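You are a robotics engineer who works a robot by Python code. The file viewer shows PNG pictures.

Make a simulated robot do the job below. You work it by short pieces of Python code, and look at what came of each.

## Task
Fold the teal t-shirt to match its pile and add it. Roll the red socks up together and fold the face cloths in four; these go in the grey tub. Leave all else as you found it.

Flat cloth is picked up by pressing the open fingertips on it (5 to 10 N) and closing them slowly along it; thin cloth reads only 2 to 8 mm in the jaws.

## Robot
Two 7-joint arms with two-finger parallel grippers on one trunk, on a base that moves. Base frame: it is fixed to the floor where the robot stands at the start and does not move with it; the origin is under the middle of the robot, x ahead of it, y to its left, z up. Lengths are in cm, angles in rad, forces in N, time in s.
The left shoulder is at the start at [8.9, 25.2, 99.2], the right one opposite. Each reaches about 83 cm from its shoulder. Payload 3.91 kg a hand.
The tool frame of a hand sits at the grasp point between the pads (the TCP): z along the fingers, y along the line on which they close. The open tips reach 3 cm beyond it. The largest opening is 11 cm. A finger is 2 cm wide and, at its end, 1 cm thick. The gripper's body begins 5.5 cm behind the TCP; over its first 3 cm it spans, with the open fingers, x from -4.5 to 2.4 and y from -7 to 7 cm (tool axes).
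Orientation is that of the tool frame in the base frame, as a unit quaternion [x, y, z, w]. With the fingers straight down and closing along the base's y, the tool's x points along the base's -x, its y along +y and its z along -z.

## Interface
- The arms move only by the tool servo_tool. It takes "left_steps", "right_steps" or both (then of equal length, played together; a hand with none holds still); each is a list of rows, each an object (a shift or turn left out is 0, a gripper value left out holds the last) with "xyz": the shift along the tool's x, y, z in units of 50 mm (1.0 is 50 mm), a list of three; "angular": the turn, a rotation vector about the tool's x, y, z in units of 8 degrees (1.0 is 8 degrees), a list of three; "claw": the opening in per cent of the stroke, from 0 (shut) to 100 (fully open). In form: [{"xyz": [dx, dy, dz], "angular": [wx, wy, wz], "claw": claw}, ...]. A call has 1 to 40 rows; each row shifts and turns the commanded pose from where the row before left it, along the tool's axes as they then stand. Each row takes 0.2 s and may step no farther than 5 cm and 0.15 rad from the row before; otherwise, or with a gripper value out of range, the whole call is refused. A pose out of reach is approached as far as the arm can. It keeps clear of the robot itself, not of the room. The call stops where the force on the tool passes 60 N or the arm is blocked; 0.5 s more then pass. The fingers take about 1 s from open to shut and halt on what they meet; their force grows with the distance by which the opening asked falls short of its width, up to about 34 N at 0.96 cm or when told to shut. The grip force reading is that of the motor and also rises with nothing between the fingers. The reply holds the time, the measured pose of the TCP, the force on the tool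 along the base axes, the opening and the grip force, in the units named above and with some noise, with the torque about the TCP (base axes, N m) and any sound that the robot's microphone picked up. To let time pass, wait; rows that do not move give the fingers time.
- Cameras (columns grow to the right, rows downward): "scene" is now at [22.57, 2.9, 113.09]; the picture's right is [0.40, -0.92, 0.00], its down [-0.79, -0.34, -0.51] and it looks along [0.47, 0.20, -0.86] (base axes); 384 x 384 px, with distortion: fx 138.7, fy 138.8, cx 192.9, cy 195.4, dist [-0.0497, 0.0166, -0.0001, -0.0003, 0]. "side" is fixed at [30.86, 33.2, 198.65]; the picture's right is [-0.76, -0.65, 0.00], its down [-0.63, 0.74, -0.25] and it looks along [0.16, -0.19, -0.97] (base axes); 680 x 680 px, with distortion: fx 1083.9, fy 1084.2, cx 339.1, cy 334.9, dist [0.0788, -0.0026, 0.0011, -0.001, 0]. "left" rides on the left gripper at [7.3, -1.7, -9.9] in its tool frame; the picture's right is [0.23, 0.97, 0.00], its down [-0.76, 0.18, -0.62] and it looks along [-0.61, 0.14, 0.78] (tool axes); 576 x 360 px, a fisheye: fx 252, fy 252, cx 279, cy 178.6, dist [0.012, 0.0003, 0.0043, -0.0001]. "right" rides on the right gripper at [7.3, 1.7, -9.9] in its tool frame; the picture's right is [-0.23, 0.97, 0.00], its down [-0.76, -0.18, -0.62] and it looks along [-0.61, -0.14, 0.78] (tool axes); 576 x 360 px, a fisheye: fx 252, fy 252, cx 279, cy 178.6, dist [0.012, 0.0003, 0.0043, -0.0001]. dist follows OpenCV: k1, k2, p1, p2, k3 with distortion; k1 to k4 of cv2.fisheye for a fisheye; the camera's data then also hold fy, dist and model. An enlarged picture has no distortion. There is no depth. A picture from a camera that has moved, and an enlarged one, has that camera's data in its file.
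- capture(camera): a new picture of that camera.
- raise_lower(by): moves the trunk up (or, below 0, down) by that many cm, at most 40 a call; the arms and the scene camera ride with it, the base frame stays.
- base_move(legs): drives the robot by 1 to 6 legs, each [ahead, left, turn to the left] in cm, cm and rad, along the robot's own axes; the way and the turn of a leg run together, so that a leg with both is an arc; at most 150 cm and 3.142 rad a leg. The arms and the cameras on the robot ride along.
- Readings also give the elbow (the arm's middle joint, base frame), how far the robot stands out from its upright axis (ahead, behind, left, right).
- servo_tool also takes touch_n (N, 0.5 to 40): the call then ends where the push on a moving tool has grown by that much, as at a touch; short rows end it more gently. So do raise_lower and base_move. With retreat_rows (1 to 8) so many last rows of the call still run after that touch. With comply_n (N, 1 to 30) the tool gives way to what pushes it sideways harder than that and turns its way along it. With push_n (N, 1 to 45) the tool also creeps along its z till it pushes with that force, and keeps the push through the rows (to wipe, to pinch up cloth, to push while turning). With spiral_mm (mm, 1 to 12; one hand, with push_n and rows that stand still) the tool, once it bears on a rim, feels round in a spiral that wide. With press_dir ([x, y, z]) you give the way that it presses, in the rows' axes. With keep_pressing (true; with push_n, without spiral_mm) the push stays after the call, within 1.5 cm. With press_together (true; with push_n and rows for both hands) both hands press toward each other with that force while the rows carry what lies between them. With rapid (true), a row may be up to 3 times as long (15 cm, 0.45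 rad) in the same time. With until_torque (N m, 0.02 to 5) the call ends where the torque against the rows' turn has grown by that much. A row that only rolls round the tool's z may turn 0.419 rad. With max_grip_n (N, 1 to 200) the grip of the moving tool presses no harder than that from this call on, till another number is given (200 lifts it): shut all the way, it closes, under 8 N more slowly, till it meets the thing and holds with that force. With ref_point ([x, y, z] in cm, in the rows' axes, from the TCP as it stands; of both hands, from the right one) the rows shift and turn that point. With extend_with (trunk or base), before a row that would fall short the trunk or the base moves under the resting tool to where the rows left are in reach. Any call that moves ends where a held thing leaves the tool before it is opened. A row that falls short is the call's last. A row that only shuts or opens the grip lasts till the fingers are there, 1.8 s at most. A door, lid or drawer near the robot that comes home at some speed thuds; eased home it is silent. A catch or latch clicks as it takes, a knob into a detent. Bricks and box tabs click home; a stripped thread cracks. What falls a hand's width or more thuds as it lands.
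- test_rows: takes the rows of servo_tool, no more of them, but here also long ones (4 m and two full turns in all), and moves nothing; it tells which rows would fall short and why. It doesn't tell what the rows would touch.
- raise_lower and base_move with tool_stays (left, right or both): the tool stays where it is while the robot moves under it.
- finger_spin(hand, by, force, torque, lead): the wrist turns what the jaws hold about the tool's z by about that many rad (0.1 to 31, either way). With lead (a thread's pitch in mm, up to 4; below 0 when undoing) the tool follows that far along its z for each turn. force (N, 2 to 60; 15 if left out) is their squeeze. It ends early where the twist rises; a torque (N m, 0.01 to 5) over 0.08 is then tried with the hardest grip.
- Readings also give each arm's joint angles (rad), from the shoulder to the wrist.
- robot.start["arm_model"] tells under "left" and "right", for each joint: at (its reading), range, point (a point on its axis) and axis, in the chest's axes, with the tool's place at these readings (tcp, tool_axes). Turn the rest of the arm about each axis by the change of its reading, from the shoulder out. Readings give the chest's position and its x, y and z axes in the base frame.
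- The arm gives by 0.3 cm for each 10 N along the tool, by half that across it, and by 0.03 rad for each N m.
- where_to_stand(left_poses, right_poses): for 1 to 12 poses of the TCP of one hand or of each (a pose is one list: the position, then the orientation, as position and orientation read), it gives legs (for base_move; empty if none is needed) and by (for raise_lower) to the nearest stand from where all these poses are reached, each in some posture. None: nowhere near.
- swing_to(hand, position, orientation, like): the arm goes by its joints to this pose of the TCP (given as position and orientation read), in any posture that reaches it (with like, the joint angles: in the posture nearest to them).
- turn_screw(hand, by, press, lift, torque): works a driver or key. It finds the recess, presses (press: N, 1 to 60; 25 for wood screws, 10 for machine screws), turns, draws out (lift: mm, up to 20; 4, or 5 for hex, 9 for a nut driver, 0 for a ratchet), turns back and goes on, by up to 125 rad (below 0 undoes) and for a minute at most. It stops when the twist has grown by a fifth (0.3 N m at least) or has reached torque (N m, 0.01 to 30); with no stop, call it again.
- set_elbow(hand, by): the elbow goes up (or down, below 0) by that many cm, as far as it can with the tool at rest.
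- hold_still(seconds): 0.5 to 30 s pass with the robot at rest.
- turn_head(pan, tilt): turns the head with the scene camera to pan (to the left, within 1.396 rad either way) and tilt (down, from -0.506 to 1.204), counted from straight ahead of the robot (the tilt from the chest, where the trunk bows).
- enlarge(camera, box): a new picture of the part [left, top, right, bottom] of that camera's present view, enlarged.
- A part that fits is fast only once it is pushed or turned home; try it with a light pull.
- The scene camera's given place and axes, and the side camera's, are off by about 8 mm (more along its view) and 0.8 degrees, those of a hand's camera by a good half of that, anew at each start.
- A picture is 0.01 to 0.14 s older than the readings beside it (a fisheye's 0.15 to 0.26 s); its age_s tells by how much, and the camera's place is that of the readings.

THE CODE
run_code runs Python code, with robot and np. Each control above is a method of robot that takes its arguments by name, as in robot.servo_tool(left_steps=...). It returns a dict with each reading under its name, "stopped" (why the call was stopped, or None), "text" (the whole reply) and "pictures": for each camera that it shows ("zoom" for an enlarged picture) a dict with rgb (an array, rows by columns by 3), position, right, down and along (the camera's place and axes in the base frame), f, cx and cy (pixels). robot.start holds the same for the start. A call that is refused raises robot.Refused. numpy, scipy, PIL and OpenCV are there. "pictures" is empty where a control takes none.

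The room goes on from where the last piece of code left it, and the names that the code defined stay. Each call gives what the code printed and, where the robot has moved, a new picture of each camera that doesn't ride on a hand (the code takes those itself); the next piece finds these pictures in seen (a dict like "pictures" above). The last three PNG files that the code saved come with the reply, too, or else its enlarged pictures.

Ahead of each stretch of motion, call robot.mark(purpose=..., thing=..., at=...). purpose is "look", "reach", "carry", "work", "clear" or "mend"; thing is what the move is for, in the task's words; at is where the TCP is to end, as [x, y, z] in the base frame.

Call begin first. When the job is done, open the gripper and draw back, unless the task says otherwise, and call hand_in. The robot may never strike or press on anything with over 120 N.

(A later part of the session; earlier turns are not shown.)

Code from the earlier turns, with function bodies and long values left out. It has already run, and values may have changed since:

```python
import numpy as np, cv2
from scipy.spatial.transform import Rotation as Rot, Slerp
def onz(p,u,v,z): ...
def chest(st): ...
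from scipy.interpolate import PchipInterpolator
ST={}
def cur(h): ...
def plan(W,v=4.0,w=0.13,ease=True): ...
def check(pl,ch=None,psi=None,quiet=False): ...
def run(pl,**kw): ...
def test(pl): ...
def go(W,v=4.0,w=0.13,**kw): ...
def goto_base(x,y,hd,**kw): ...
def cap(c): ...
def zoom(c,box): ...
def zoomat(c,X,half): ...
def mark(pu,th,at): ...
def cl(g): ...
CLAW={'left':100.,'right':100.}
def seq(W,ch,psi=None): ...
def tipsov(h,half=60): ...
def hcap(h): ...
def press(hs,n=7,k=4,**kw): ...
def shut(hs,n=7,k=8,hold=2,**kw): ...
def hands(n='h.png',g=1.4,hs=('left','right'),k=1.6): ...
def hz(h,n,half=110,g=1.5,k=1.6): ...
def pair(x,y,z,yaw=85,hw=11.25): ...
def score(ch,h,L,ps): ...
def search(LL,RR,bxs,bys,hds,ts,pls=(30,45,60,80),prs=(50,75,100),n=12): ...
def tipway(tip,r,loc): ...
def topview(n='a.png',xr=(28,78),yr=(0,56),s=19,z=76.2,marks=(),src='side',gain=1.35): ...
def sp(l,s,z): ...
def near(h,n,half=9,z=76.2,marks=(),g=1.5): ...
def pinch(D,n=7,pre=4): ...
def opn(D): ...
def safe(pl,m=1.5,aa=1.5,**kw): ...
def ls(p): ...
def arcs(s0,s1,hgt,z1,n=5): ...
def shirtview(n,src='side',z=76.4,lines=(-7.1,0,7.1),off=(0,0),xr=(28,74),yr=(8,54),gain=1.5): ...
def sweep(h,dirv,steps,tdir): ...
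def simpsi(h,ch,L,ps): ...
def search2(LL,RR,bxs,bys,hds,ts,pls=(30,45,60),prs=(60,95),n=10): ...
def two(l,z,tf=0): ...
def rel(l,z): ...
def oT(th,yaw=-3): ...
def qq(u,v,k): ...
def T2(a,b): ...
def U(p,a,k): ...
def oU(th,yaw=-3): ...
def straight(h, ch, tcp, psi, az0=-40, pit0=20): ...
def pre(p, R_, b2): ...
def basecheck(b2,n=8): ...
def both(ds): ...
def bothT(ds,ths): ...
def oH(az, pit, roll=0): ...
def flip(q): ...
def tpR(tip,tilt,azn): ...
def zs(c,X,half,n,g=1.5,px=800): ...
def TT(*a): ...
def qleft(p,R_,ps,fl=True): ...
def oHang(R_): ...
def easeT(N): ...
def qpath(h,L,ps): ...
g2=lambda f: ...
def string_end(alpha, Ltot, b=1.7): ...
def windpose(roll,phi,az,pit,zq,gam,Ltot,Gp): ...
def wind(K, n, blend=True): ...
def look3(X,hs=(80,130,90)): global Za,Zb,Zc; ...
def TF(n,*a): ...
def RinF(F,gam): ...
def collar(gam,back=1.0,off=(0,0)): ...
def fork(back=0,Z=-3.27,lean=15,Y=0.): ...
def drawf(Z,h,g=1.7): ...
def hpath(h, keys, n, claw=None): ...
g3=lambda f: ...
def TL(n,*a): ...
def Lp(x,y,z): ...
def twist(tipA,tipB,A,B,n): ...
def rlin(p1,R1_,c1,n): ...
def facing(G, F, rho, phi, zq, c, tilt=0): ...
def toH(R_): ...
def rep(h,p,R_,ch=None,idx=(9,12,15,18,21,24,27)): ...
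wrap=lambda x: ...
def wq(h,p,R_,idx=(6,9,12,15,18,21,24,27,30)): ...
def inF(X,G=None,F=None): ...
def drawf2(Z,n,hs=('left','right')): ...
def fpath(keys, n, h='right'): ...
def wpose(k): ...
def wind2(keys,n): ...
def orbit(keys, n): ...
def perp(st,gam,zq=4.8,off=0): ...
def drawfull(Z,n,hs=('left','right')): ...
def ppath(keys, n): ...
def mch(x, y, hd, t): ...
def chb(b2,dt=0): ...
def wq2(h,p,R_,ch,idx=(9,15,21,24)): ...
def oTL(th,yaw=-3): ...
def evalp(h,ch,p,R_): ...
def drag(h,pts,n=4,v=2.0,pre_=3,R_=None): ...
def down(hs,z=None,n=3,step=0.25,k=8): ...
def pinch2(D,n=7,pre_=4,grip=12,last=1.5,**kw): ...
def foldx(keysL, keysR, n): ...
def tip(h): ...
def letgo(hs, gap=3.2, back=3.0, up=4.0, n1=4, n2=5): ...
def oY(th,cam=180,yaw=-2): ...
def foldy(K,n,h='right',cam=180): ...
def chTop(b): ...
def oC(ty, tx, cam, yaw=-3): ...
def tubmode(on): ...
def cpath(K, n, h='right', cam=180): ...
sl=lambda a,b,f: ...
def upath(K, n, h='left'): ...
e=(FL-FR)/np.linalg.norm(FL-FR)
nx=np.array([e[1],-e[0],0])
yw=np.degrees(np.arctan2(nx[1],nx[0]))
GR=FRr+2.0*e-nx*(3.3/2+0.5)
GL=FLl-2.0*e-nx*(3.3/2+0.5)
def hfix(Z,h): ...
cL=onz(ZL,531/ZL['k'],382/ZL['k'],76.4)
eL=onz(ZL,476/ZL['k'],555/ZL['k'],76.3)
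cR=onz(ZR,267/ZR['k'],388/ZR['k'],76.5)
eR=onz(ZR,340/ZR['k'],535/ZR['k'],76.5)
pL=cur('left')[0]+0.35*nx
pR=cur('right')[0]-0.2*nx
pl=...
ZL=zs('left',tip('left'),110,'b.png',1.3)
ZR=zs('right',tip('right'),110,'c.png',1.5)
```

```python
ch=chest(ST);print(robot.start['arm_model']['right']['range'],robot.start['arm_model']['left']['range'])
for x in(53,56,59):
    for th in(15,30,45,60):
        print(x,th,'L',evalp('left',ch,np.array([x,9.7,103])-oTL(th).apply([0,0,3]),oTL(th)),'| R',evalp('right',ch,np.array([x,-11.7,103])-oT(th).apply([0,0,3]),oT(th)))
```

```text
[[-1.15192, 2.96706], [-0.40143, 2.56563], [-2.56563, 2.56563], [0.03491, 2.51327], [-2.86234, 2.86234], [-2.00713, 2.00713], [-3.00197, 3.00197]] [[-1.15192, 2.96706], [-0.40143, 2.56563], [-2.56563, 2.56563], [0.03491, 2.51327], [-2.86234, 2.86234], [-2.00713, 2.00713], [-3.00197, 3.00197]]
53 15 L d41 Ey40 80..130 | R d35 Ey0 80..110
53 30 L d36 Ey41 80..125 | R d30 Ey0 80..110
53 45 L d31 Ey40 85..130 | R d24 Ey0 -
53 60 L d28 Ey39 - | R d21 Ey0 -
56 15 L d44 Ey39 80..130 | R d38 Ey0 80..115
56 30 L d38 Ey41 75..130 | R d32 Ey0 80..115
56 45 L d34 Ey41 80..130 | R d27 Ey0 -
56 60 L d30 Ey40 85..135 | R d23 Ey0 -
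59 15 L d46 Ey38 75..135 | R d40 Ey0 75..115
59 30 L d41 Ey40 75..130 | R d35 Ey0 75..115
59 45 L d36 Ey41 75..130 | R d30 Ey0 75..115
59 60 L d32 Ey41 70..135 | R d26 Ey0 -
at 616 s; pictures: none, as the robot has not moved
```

```python
def two(K,n,wid=0.):
    # keys: fraction, centre x,y, tip z, tilt, yaw ; the tips keep their spacing (plus wid)
    fs=easeT(n);A=PchipInterpolator([k[0] for k in K],np.array([k[1:] for k in K],float))(fs);out={}
    d=np.linalg.norm((tip('left')-tip('right'))[:2])
    for h,s,fo in(('left',1,oTL),('right',-1,oT)):
        L=[]
        for a,f in zip(A,fs):
            y=np.radians(a[4]);T=np.array([a[0],a[1],a[2]])+s*(d+wid*f)/2*np.array([-np.sin(y),np.cos(y),0]);R_=fo(a[3],a[4]);L.append((T-R_.apply([0,0,3]),R_,CLAW[h]))
        p,R_=cur(h);dp=p-L[0][0];dR=(R_*L[0][1].inv()).as_rotvec()
        out[h]=[(a+dp*(1-f),Rot.from_rotvec(dR*(1-f))*b,c) for (a,b,c),f in zip(L,fs)]
        print(h,'start off',dp.round(1),np.degrees(np.linalg.norm(dR)).round(1),'max step',round(max((x[1].inv()*y[1]).magnitude() for x,y in zip(out[h][:-1],out[h][1:])),3),round(max(np.linalg.norm(x[0]-y[0]) for x,y in zip(out[h][:-1],out[h][1:])),1))
    return out
def st2():
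    a,b=tip('left'),tip('right');c=(a+b)/2;d=a-b;z=cur('left')[1].apply([0,0,1])
    return (*c,float(np.degrees(np.arccos(-z[2]))),float(np.degrees(np.arctan2(-d[0],d[1]))))
s0=st2();print(np.round(s0,1))
pl=two([(0,*s0),(1,s0[0]-2.2,s0[1]-1,83,5,10)],6)
if safe(pl,psi={'left':75,'right':60}):
    mark('work','face cloths',pl['left'][-1][0]);run(pl)
    ZL=zs('left',tip('left'),130,'b.png',1.3);ZR=zs('right',tip('right'),130,'c.png',1.5)
```

```text
[61.7  4.2 76.2  0.5 12.4]
left start off [ 0.  0. -0.] 1.5 max step 0.021 1.4
right start off [ 0. -0.  0.] 1.6 max step 0.021 1.5
left rows 6 margin (np.float64(0.33), 6, array([ 1.77,  0.4 , -1.37,  1.73,  1.22, -1.68, -0.18])) out of reach [] {}
right rows 6 margin (np.float64(0.17), 6, array([ 1.54,  0.49, -1.02,  1.74,  1.06, -1.83, -0.66])) out of reach [] {'shelf': (5.6, 'wrist', 3)}
arm-arm (np.float64(9.4), 'wrist', 'wrist', 5)
l [57.38 13.61 85.62] z [ 0.08  0.02 -1.  ] F [-0.3 -1.2 -0.1] gap 0.43 grip 20.4 E [ 42.39  40.81 100.59] sw 70 q [ 1.72  0.38 -1.32  1.72  1.18 -1.72 -0.19]
r [61.15 -7.41 85.66] z [ 0.08  0.01 -1.  ] F [-0.1  1.6  1. ] gap 0.27 grip 20.0 E [ 44.09 -33.42  97.81] sw 65 q [ 1.58  0.51 -1.09  1.73  1.1  -1.79 -0.64]
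  > left joints allow a turn about the tool's z of: [2.793, -3.316]
  > right joints allow a turn about the tool's z of: [3.665, -2.443]
  > stops so far: 2
at 617 s; pictures: scene, side, b.png, c.png
```

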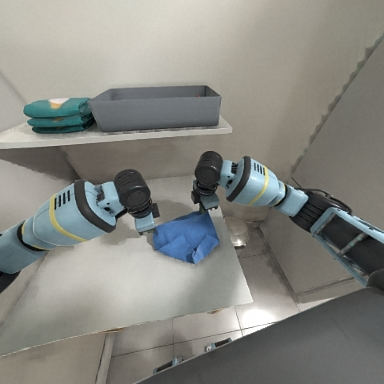

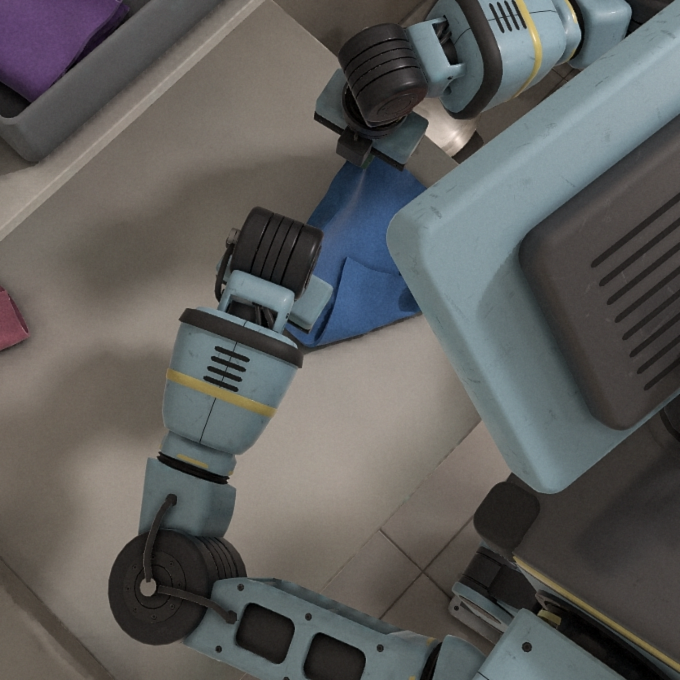

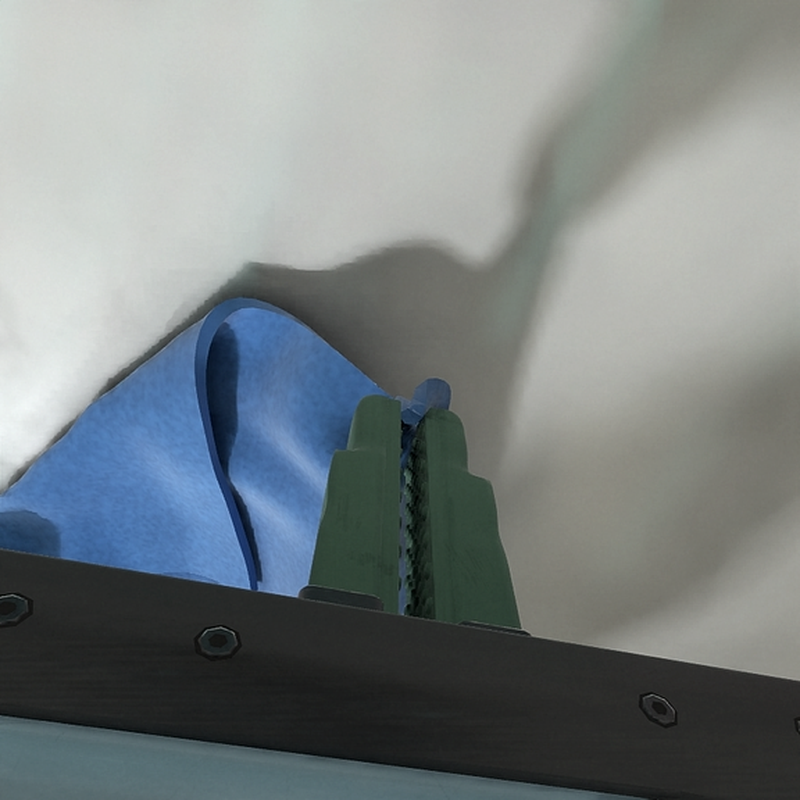

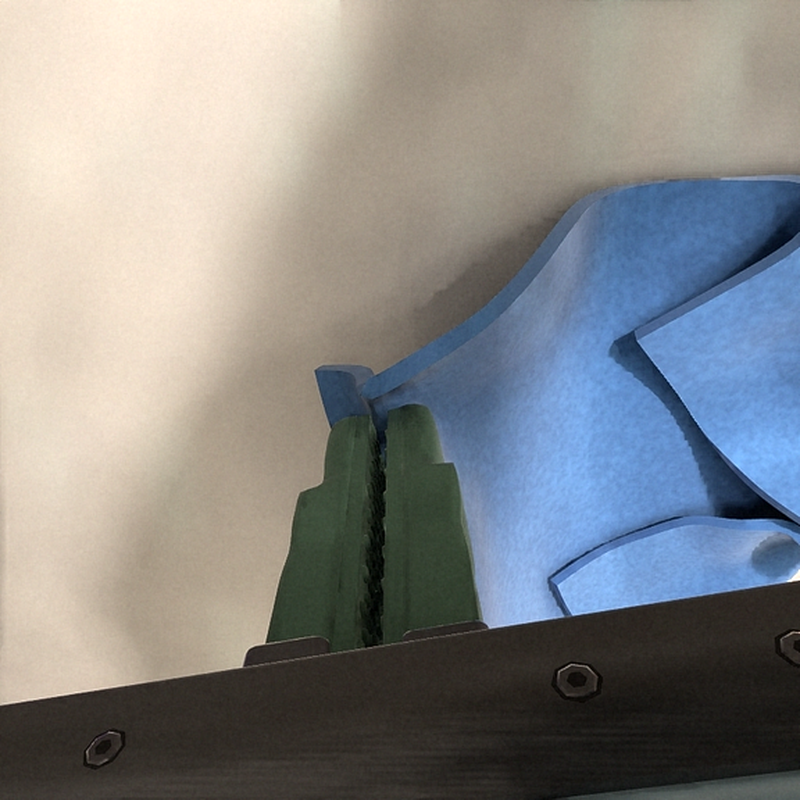

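```python
s0=st2()
pl=two([(0,*s0),(.5,56.5,1,93,16,4),(1,55,-1,102.5,25,-2)],12,wid=-0.15)
if safe(pl,psi={'left':90,'right':88}):
    mark('work','face cloths',pl['left'][-1][0]);run(pl)
    hands('h.png');Z3=zs('scene',(55,-1,90),80,'c.png',1.3);Z1=zs('side',(55,-1,85),150,'a.png',1.6)
```

```text
left start off [ 0. -0. -0.] 0.3 max step 0.043 2.0
right start off [0. 0. 0.] 0.5 max step 0.043 2.2
left rows 12 margin (np.float64(0.31), 12, array([ 2.26,  0.36, -1.4 ,  1.98,  1.38, -1.69, -0.07])) out of reach [] {}
right rows 12 margin (np.float64(0.26), 12, array([ 2.33,  0.81, -1.44,  2.25,  1.46, -1.69, -0.05])) out of reach [] {}
arm-arm (np.float64(9.2), 'wrist', 'wrist', 7)
l [ 54.13   9.66 105.21] z [ 0.42 -0.02 -0.91] F [-0.4 -0.7 -0.3] gap 0.43 grip 20.6 E [ 44.19  39.89 115.4 ] sw 85 q [ 2.19  0.35 -1.33  1.99  1.34 -1.76 -0.09]
r [ 53.26 -11.63 105.22] z [ 0.42 -0.01 -0.91] F [0.1 0.8 0.7] gap 0.27 grip 20.0 E [ 42.29 -41.29 115.01] sw 85 q [ 2.2   0.8  -1.3   2.26  1.43 -1.77 -0.07]
  > left joints allow a turn about the tool's z of: [2.967, -3.142]
  > right joints allow a turn about the tool's z of: [2.967, -2.967]
  > stops so far: 2
at 622 s; pictures: scene, side, h.png, c.png, a.png
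```

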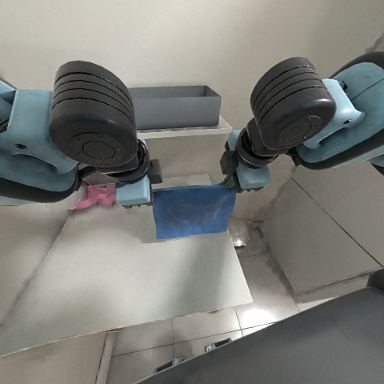

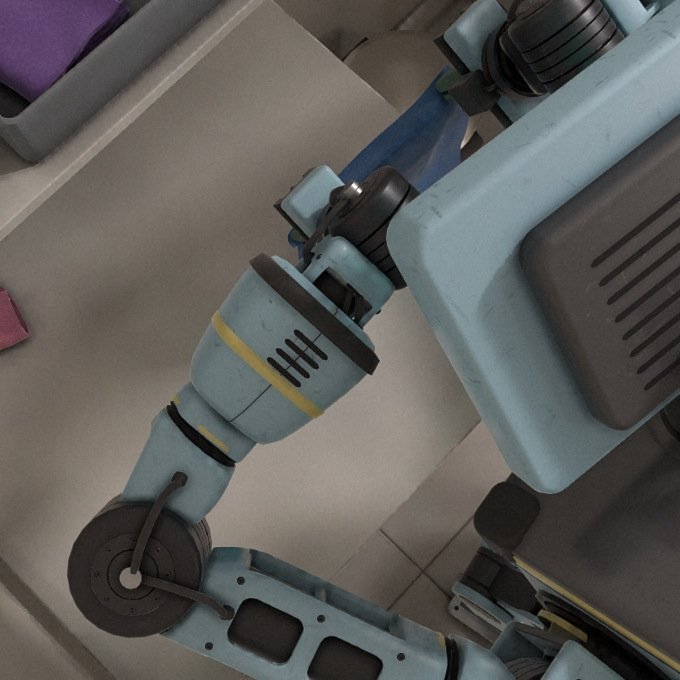

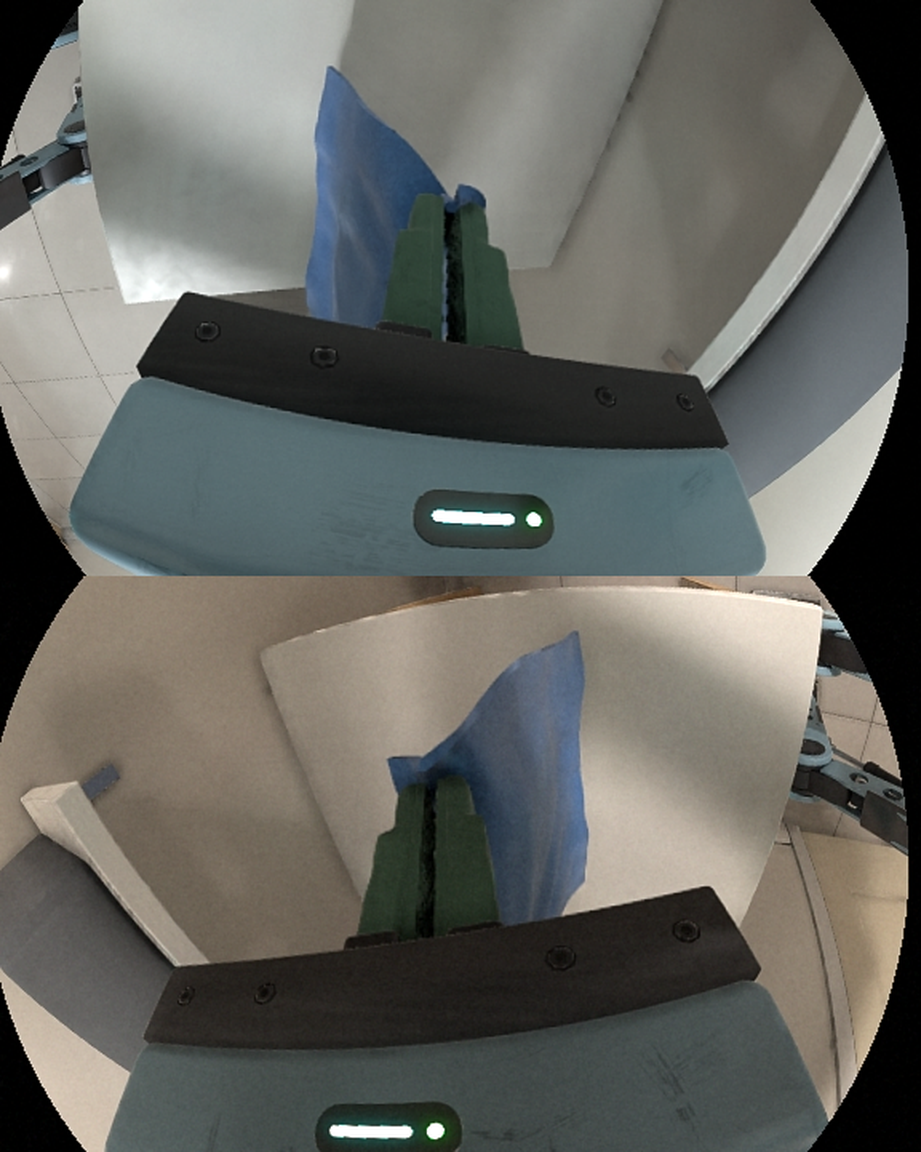

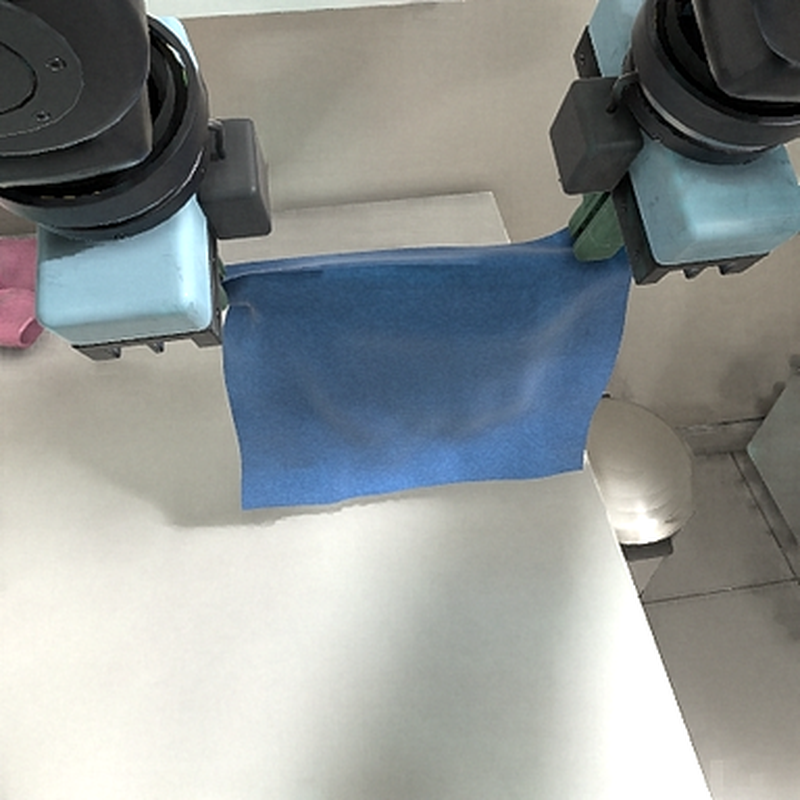

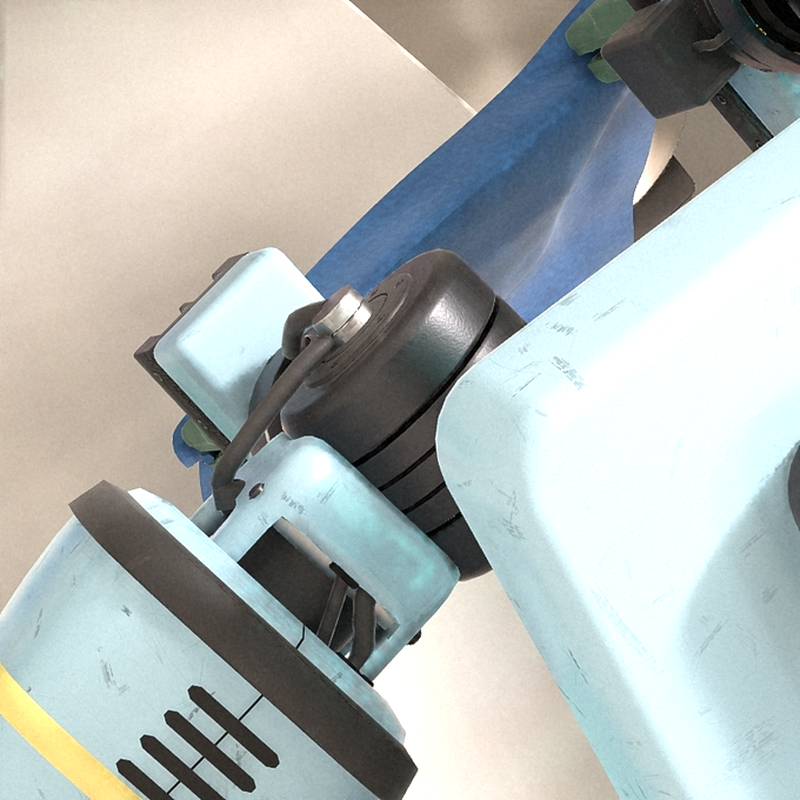

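```python
PL=hcap('left');PR=hcap('right');PL['k']=1.6;PR['k']=1.6
print('BL',end=' ');BL_=TT((Z3,(243,509)),(PL,(331,66)))
print('BR',end=' ');BR_=TT((Z3,(583,470)),(PR,(578,631-576)))
print(tip('left'),tip('right'))
```

```text
BL [55.   11.16 79.71] [0.48, 0.48]
BR [ 51.97 -14.21  81.8 ] [0.15, 0.15]
[ 55.4    9.61 102.49] [ 54.52 -11.66 102.5 ]
at 622 s; pictures: none, as the robot has not moved
```

```python
s0=st2()
pl=two([(0,*s0),(.24,55.4,-0.2,98.4,25,-2),(.48,58.6,-0.2,94.6,25,-2),(.75,62.4,-0.4,90.2,25,-2),(1,64.6,-0.5,86.8,27,-2)],15)
if safe(pl,psi={'left':85,'right':80}):
    mark('work','face cloths',pl['left'][-1][0]);run(pl)
    hands('h.png');Z3=zs('scene',(58,0,78),70,'c.png',1.3);Z1=zs('side',(58,0,77),150,'a.png',1.6)
```

```text
left start off [-0. -0. -0.] 0.5 max step 0.014 1.6
right start off [ 0. -0.  0.] 0.6 max step 0.014 1.6
left rows 15 margin (np.float64(0.24), 0, array([ 2.19,  0.35, -1.32,  1.99,  1.33, -1.77, -0.09])) out of reach [] {}
right rows 15 margin (np.float64(0.16), 0, array([ 2.12,  0.77, -1.21,  2.26,  1.4 , -1.85, -0.07])) out of reach [] {}
arm-arm (np.float64(9.3), 'wrist', 'wrist', 15)
l [63.52 10.19 89.43] z [ 0.45 -0.02 -0.89] F [-0.4 -0.5  0.1] gap 0.43 grip 20.9 E [ 44.29  39.5  106.92] sw 85 q [ 1.94  0.34 -1.55  1.72  0.99 -1.44 -0.26]
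r [ 62.95 -11.16  89.4 ] z [ 0.46 -0.01 -0.89] F [-0.1  0.3  1.3] gap 0.27 grip 19.9 E [ 43.4  -39.7  106.92] sw 85 q [ 1.91  0.74 -1.52  1.99  0.97 -1.46 -0.2 ]
  > left joints allow a turn about the tool's z of: [2.967, -4.189]
  > right joints allow a turn about the tool's z of: [3.84, -2.967]
  > stops so far: 2
at 625 s; pictures: scene, side, h.png, c.png, a.png
```

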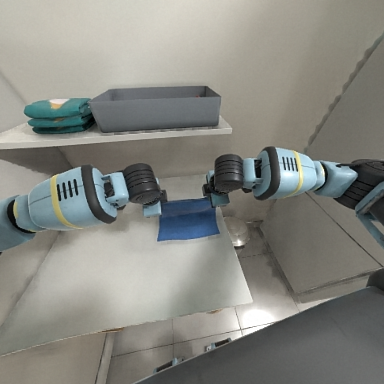

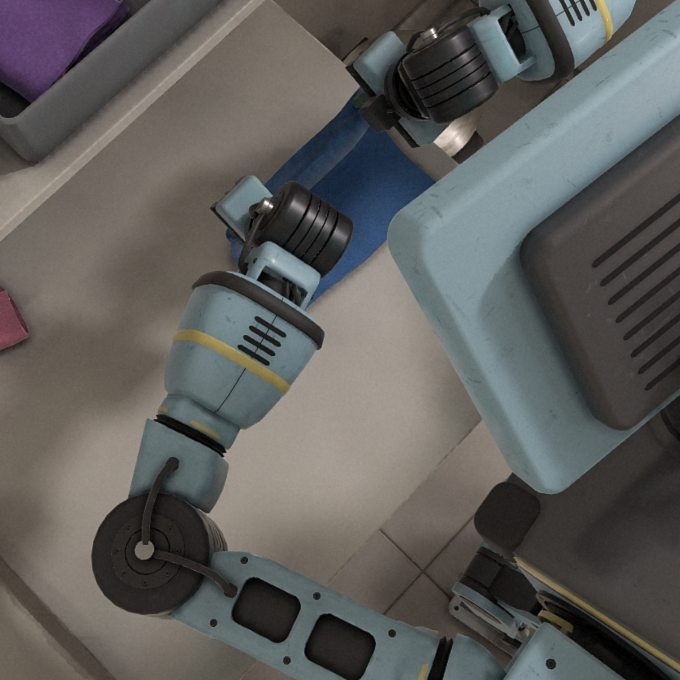

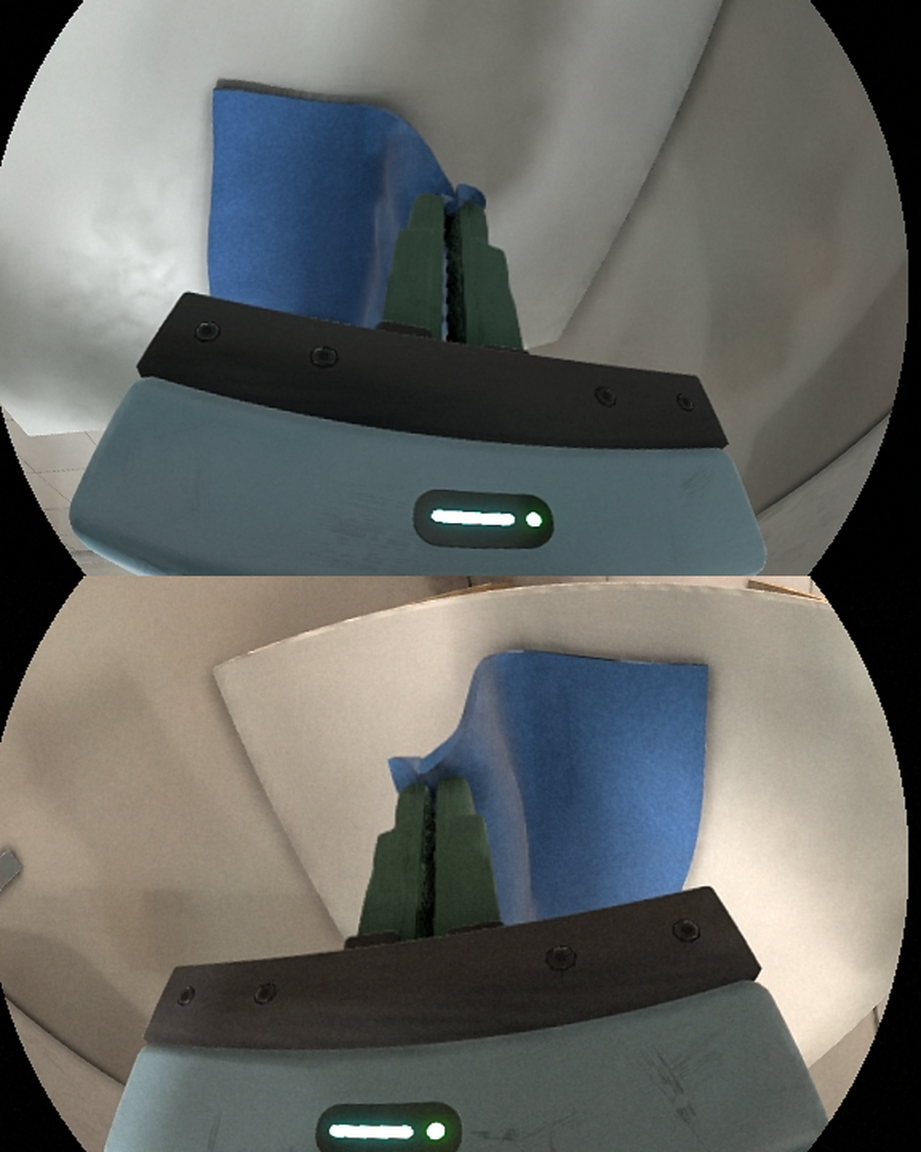

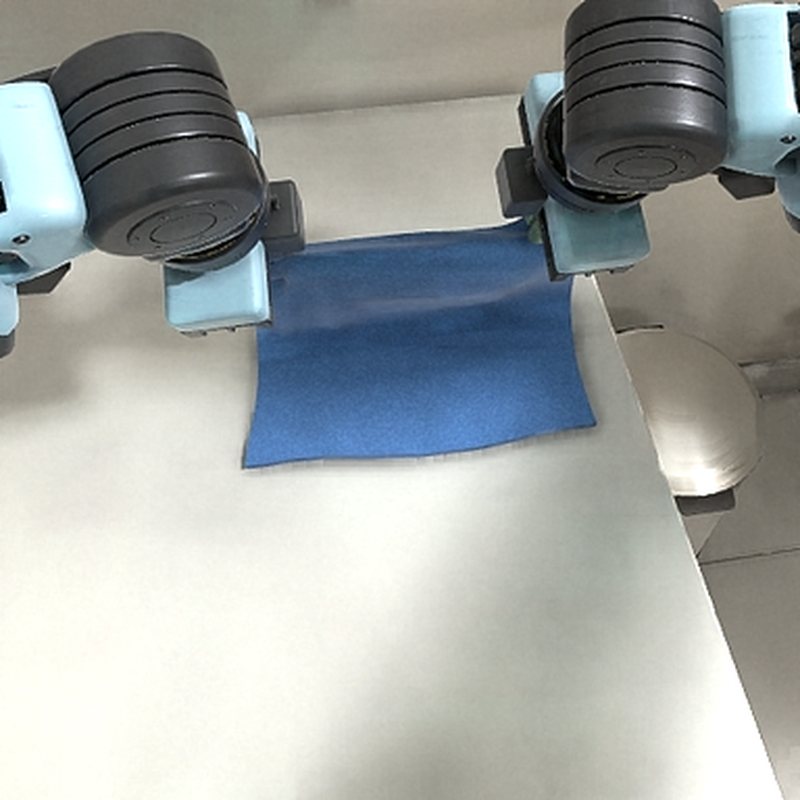

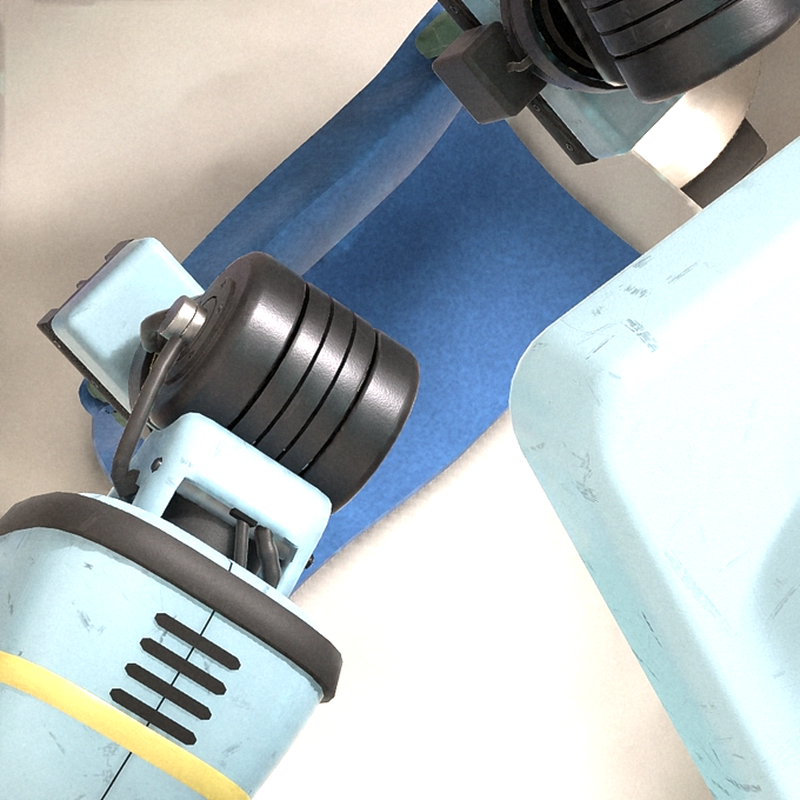

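```python
PL=hcap('left');PR=hcap('right')
NL=onz(PL,213/1.6,90/1.6,76.7);NR=onz(PR,707/1.6,(665-576)/1.6,76.5);print(NL,NR,np.linalg.norm(NL-NR))
print('edge pts',onz(PL,208/1.6,270/1.6,76.3),onz(PR,697/1.6,(850-576)/1.6,76.5))
print('sides',onz(PL,330/1.6,102/1.6,76.3),onz(PR,600/1.6,(658-576)/1.6,76.5))
ZL=zs('left',tip('left'),45,'b.png',1.6);ZR=zs('right',tip('right'),45,'c.png',1.6)
Z1=zs('side',tip('left'),35,'a.png',2.0)
print(tip('left'),tip('right'))
```

```text
[56.74 12.65 76.7 ] [ 54.3  -13.38  76.5 ] 26.14430334500083
edge pts [55.25  1.36 76.3 ] [54.2  -2.16 76.5 ]
sides [62.94 11.59 76.3 ] [ 59.67 -13.75  76.5 ]
[64.87 10.14 86.75] [ 64.32 -11.2   86.73]
at 625 s; pictures: b.png, c.png, a.png
```

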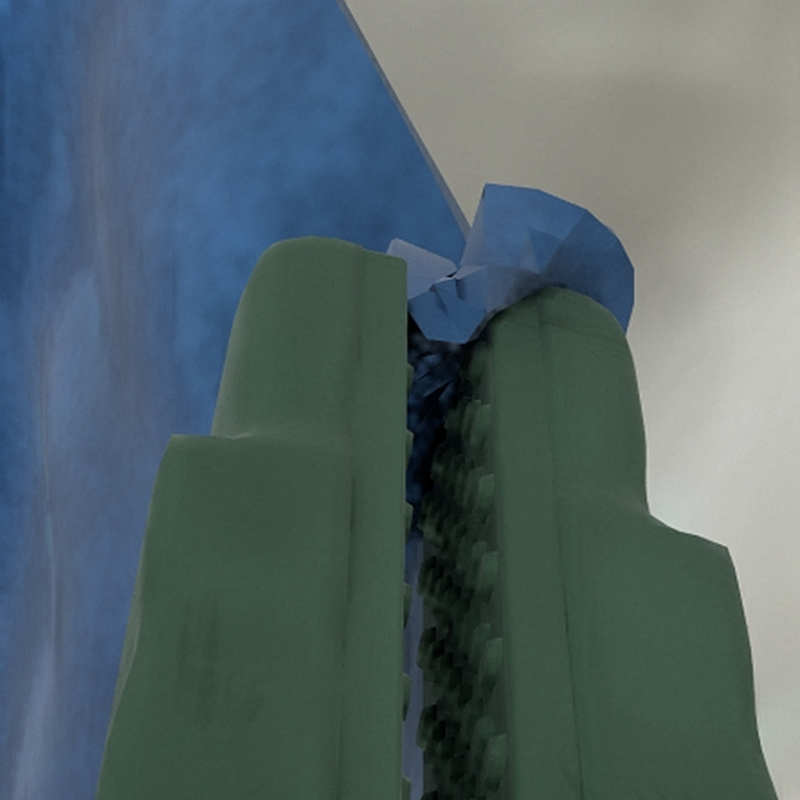

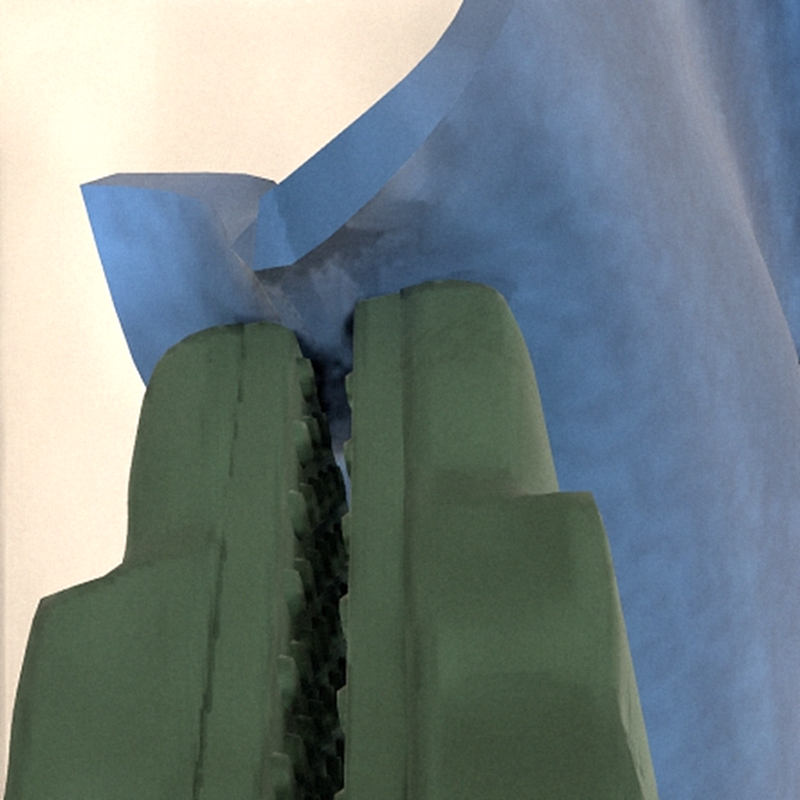

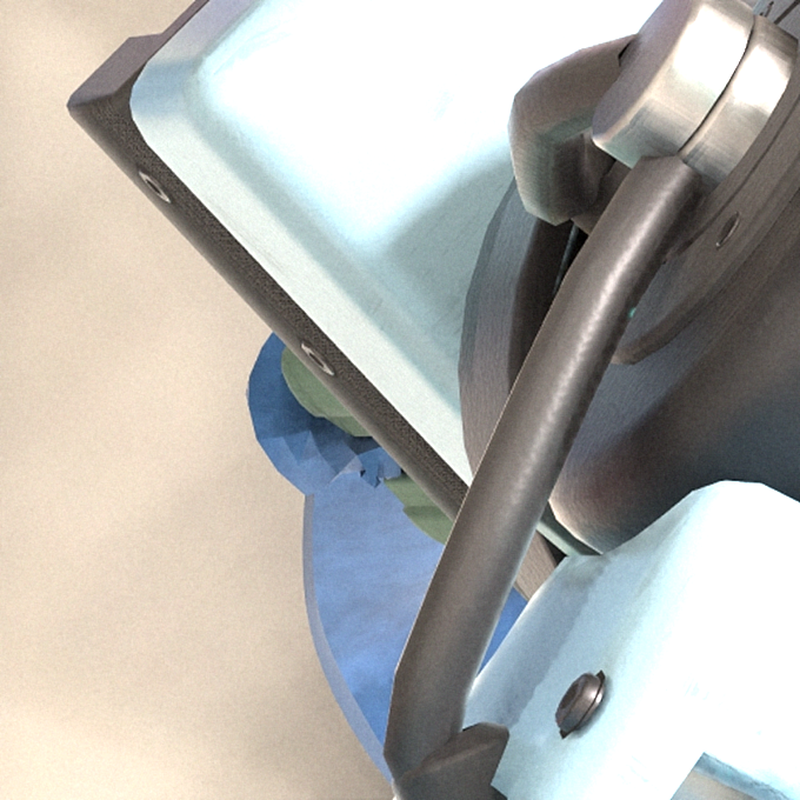

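```python
ywb=-5.6;a=np.radians(ywb);nx=np.array([np.cos(a),np.sin(a),0]);e=np.array([-np.sin(a),np.cos(a),0])
NLb=np.array([56.8,12.3,0]);NRb=np.array([54.4,-13.1,0]);C=(NLb+NRb)/2+3.6*nx;print(C)
s0=st2()
pl=two([(0,*s0),(.35,63.0,-0.6,84.3,33,-3.5),(.7,60.7,-0.7,81,42,-5),(1,C[0],C[1],78.2,48,ywb)],10)
if safe(pl,psi={'left':85,'right':80}):
    mark('work','face cloths',pl['left'][-1][0]);run(pl)
    ZL=zs('left',tip('left')+[2,0,-1],130,'b.png',1.4);ZR=zs('right',tip('right')+[2,0,-1],130,'c.png',1.4);Z1=zs('side',(62,0,77),150,'a.png',1.6)
```

```text
[59.18 -0.75  0.  ]
left start off [0. 0. 0.] 0.6 max step 0.054 1.4
right start off [-0.  0. -0.] 0.7 max step 0.053 1.5
left rows 10 margin (np.float64(0.53), 9, array([ 1.72,  0.41, -1.75,  1.98,  0.31, -1.4 ,  0.04])) out of reach [] {'table': (3.6, 'body', 10)}
right rows 10 margin (np.float64(0.28), 8, array([ 1.54,  0.76, -1.55,  2.23,  0.27, -1.59,  0.07])) out of reach [] {'table': (3.6, 'body', 10)}
arm-arm (np.float64(9.3), 'wrist', 'wrist', 10)
l [57.97 10.11 80.29] z [ 0.74 -0.07 -0.67] F [-0.5 -0.3  0.3] gap 0.41 grip 20.1 E [41.8  41.52 99.82] sw 85 q [ 1.73  0.41 -1.79  1.98  0.28 -1.39  0.09]
r [ 55.92 -11.13  80.27] z [ 0.74 -0.08 -0.67] F [0.4 0.7 1.5] gap 0.27 grip 20.3 E [ 41.31 -39.7   99.8 ] sw 90 q [ 1.66  0.73 -1.77  2.23  0.2  -1.58  0.24]
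  > left joints allow a turn about the tool's z of: [3.84, -4.189]
  > right joints allow a turn about the tool's z of: [4.189, -3.84]
  > stops so far: 2
at 628 s; pictures: scene, side, b.png, c.png, a.png
```

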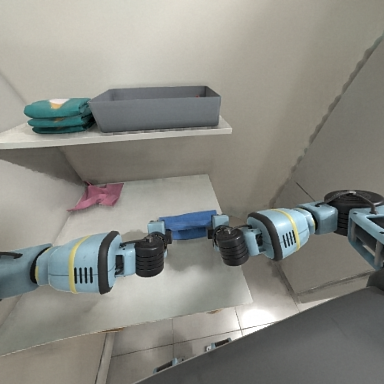

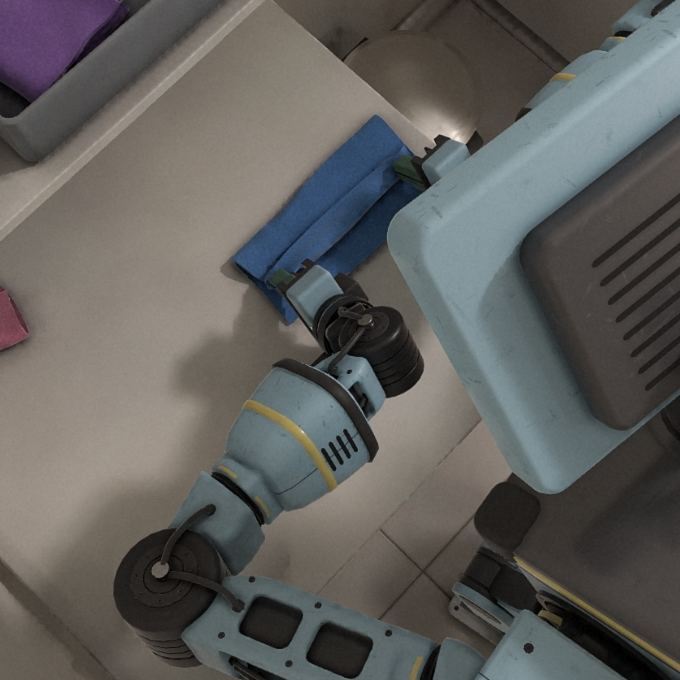

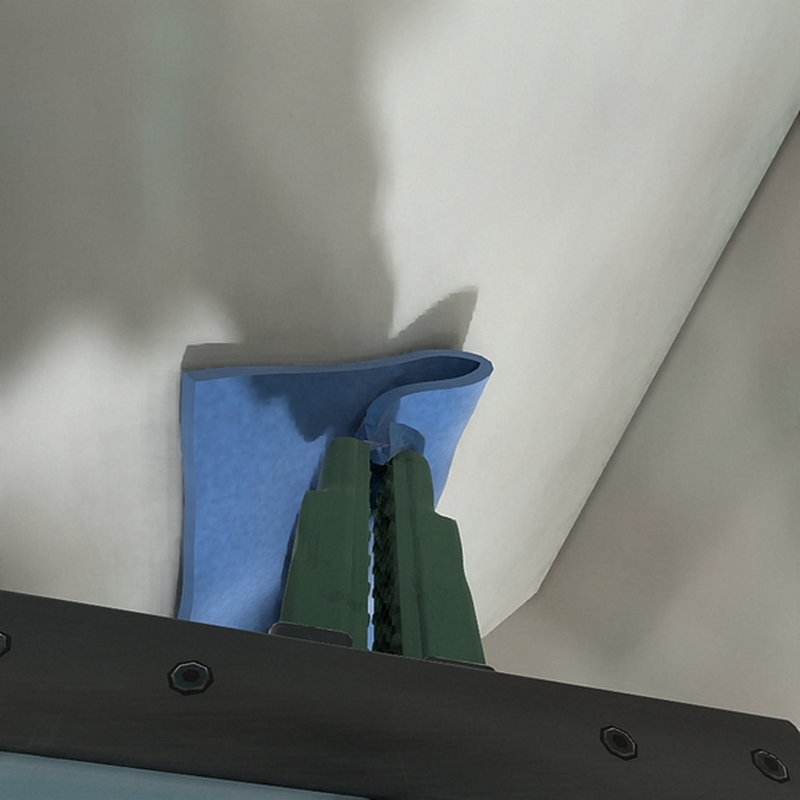

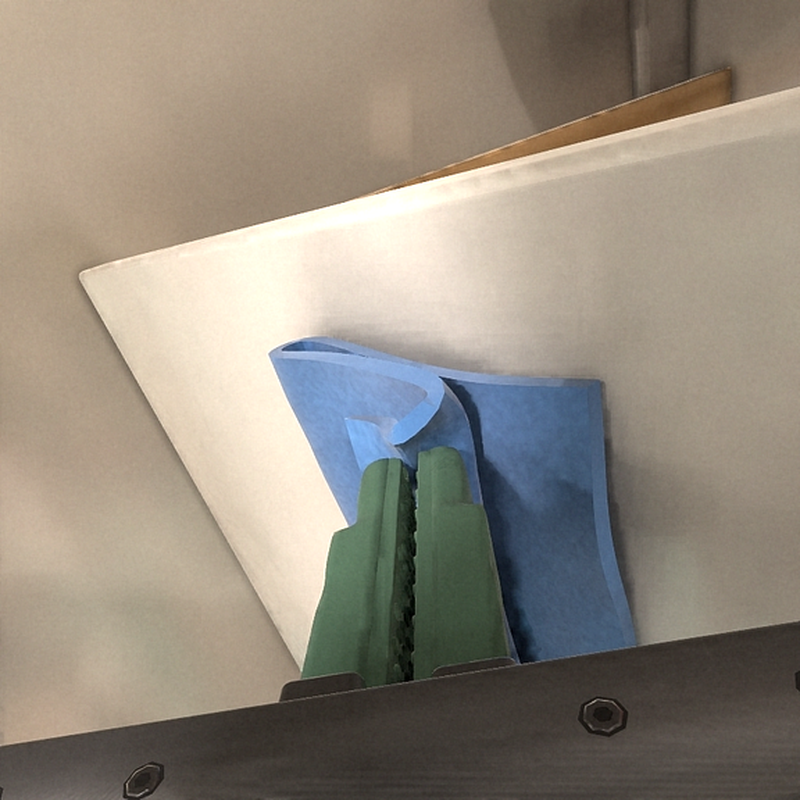

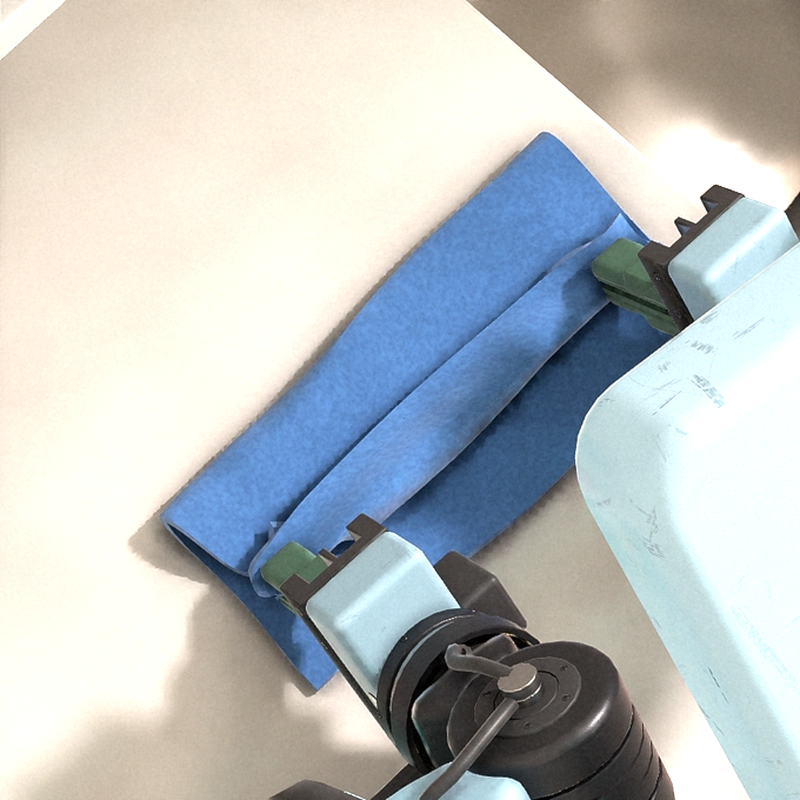

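```python
a1=TT((Z1,(317,693)),(ZL,(183,377)));a2=TT((Z1,(163,522)),(ZL,(492,368)));a3=TT((Z1,(546,132)),(ZR,(270,352)))
print('left bottom extent',(a2-a1)@nx)
nr=onz(ZR,603/ZR['k'],385/ZR['k'],76.6);print('NR',nr,'right extent',(a3-nr)@nx)
print('tips',tip('left'),tip('right'),(tip('left')-a1)@nx,(tip('left')-a1)@e,(tip('right')-nr)@nx,(tip('right')-nr)@e)
for nm,uv,z in[('mid fold',(352,325),77),('flap edge mid',(440,365),78.3),('flap nose mid',(490,425),77.6),('near mid',(545,500),76.3)]: print(nm,onz(Z1,uv[0]/Z1['k'],uv[1]/Z1['k'],z).round(1))
```

```text
[56.19 12.6  76.5 ] [0.18, 0.18]
[66.04 11.34 77.86] [0.1, 0.1]
[ 65.5  -14.42  77.29] [0.32, 0.32]
left bottom extent 9.929006745633325
NR [ 53.45 -13.54  76.6 ] right extent 12.071974103849541
tips [60.2   9.9  78.29] [ 58.14 -11.37  78.26] 4.252703871118614 -2.2989933207058284 4.450216507380575 2.616715704874309
mid fold [66.  -1.3 77. ]
flap edge mid [61.4 -2.1 78.3]
flap nose mid [58.1 -1.6 77.6]
near mid [54.2 -0.8 76.3]
at 628 s; pictures: none, as the robot has not moved
```

```python
Za=zs('side',(61,11,77),50,'a.png',1.9)
Zb=zs('left',(61,11.5,77.5),75,'b.png',1.9)
Zc=zs('scene',(61,4,77.5),34,'c.png',1.6)
```

```text
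at 628 s; pictures: a.png, b.png, c.png
```

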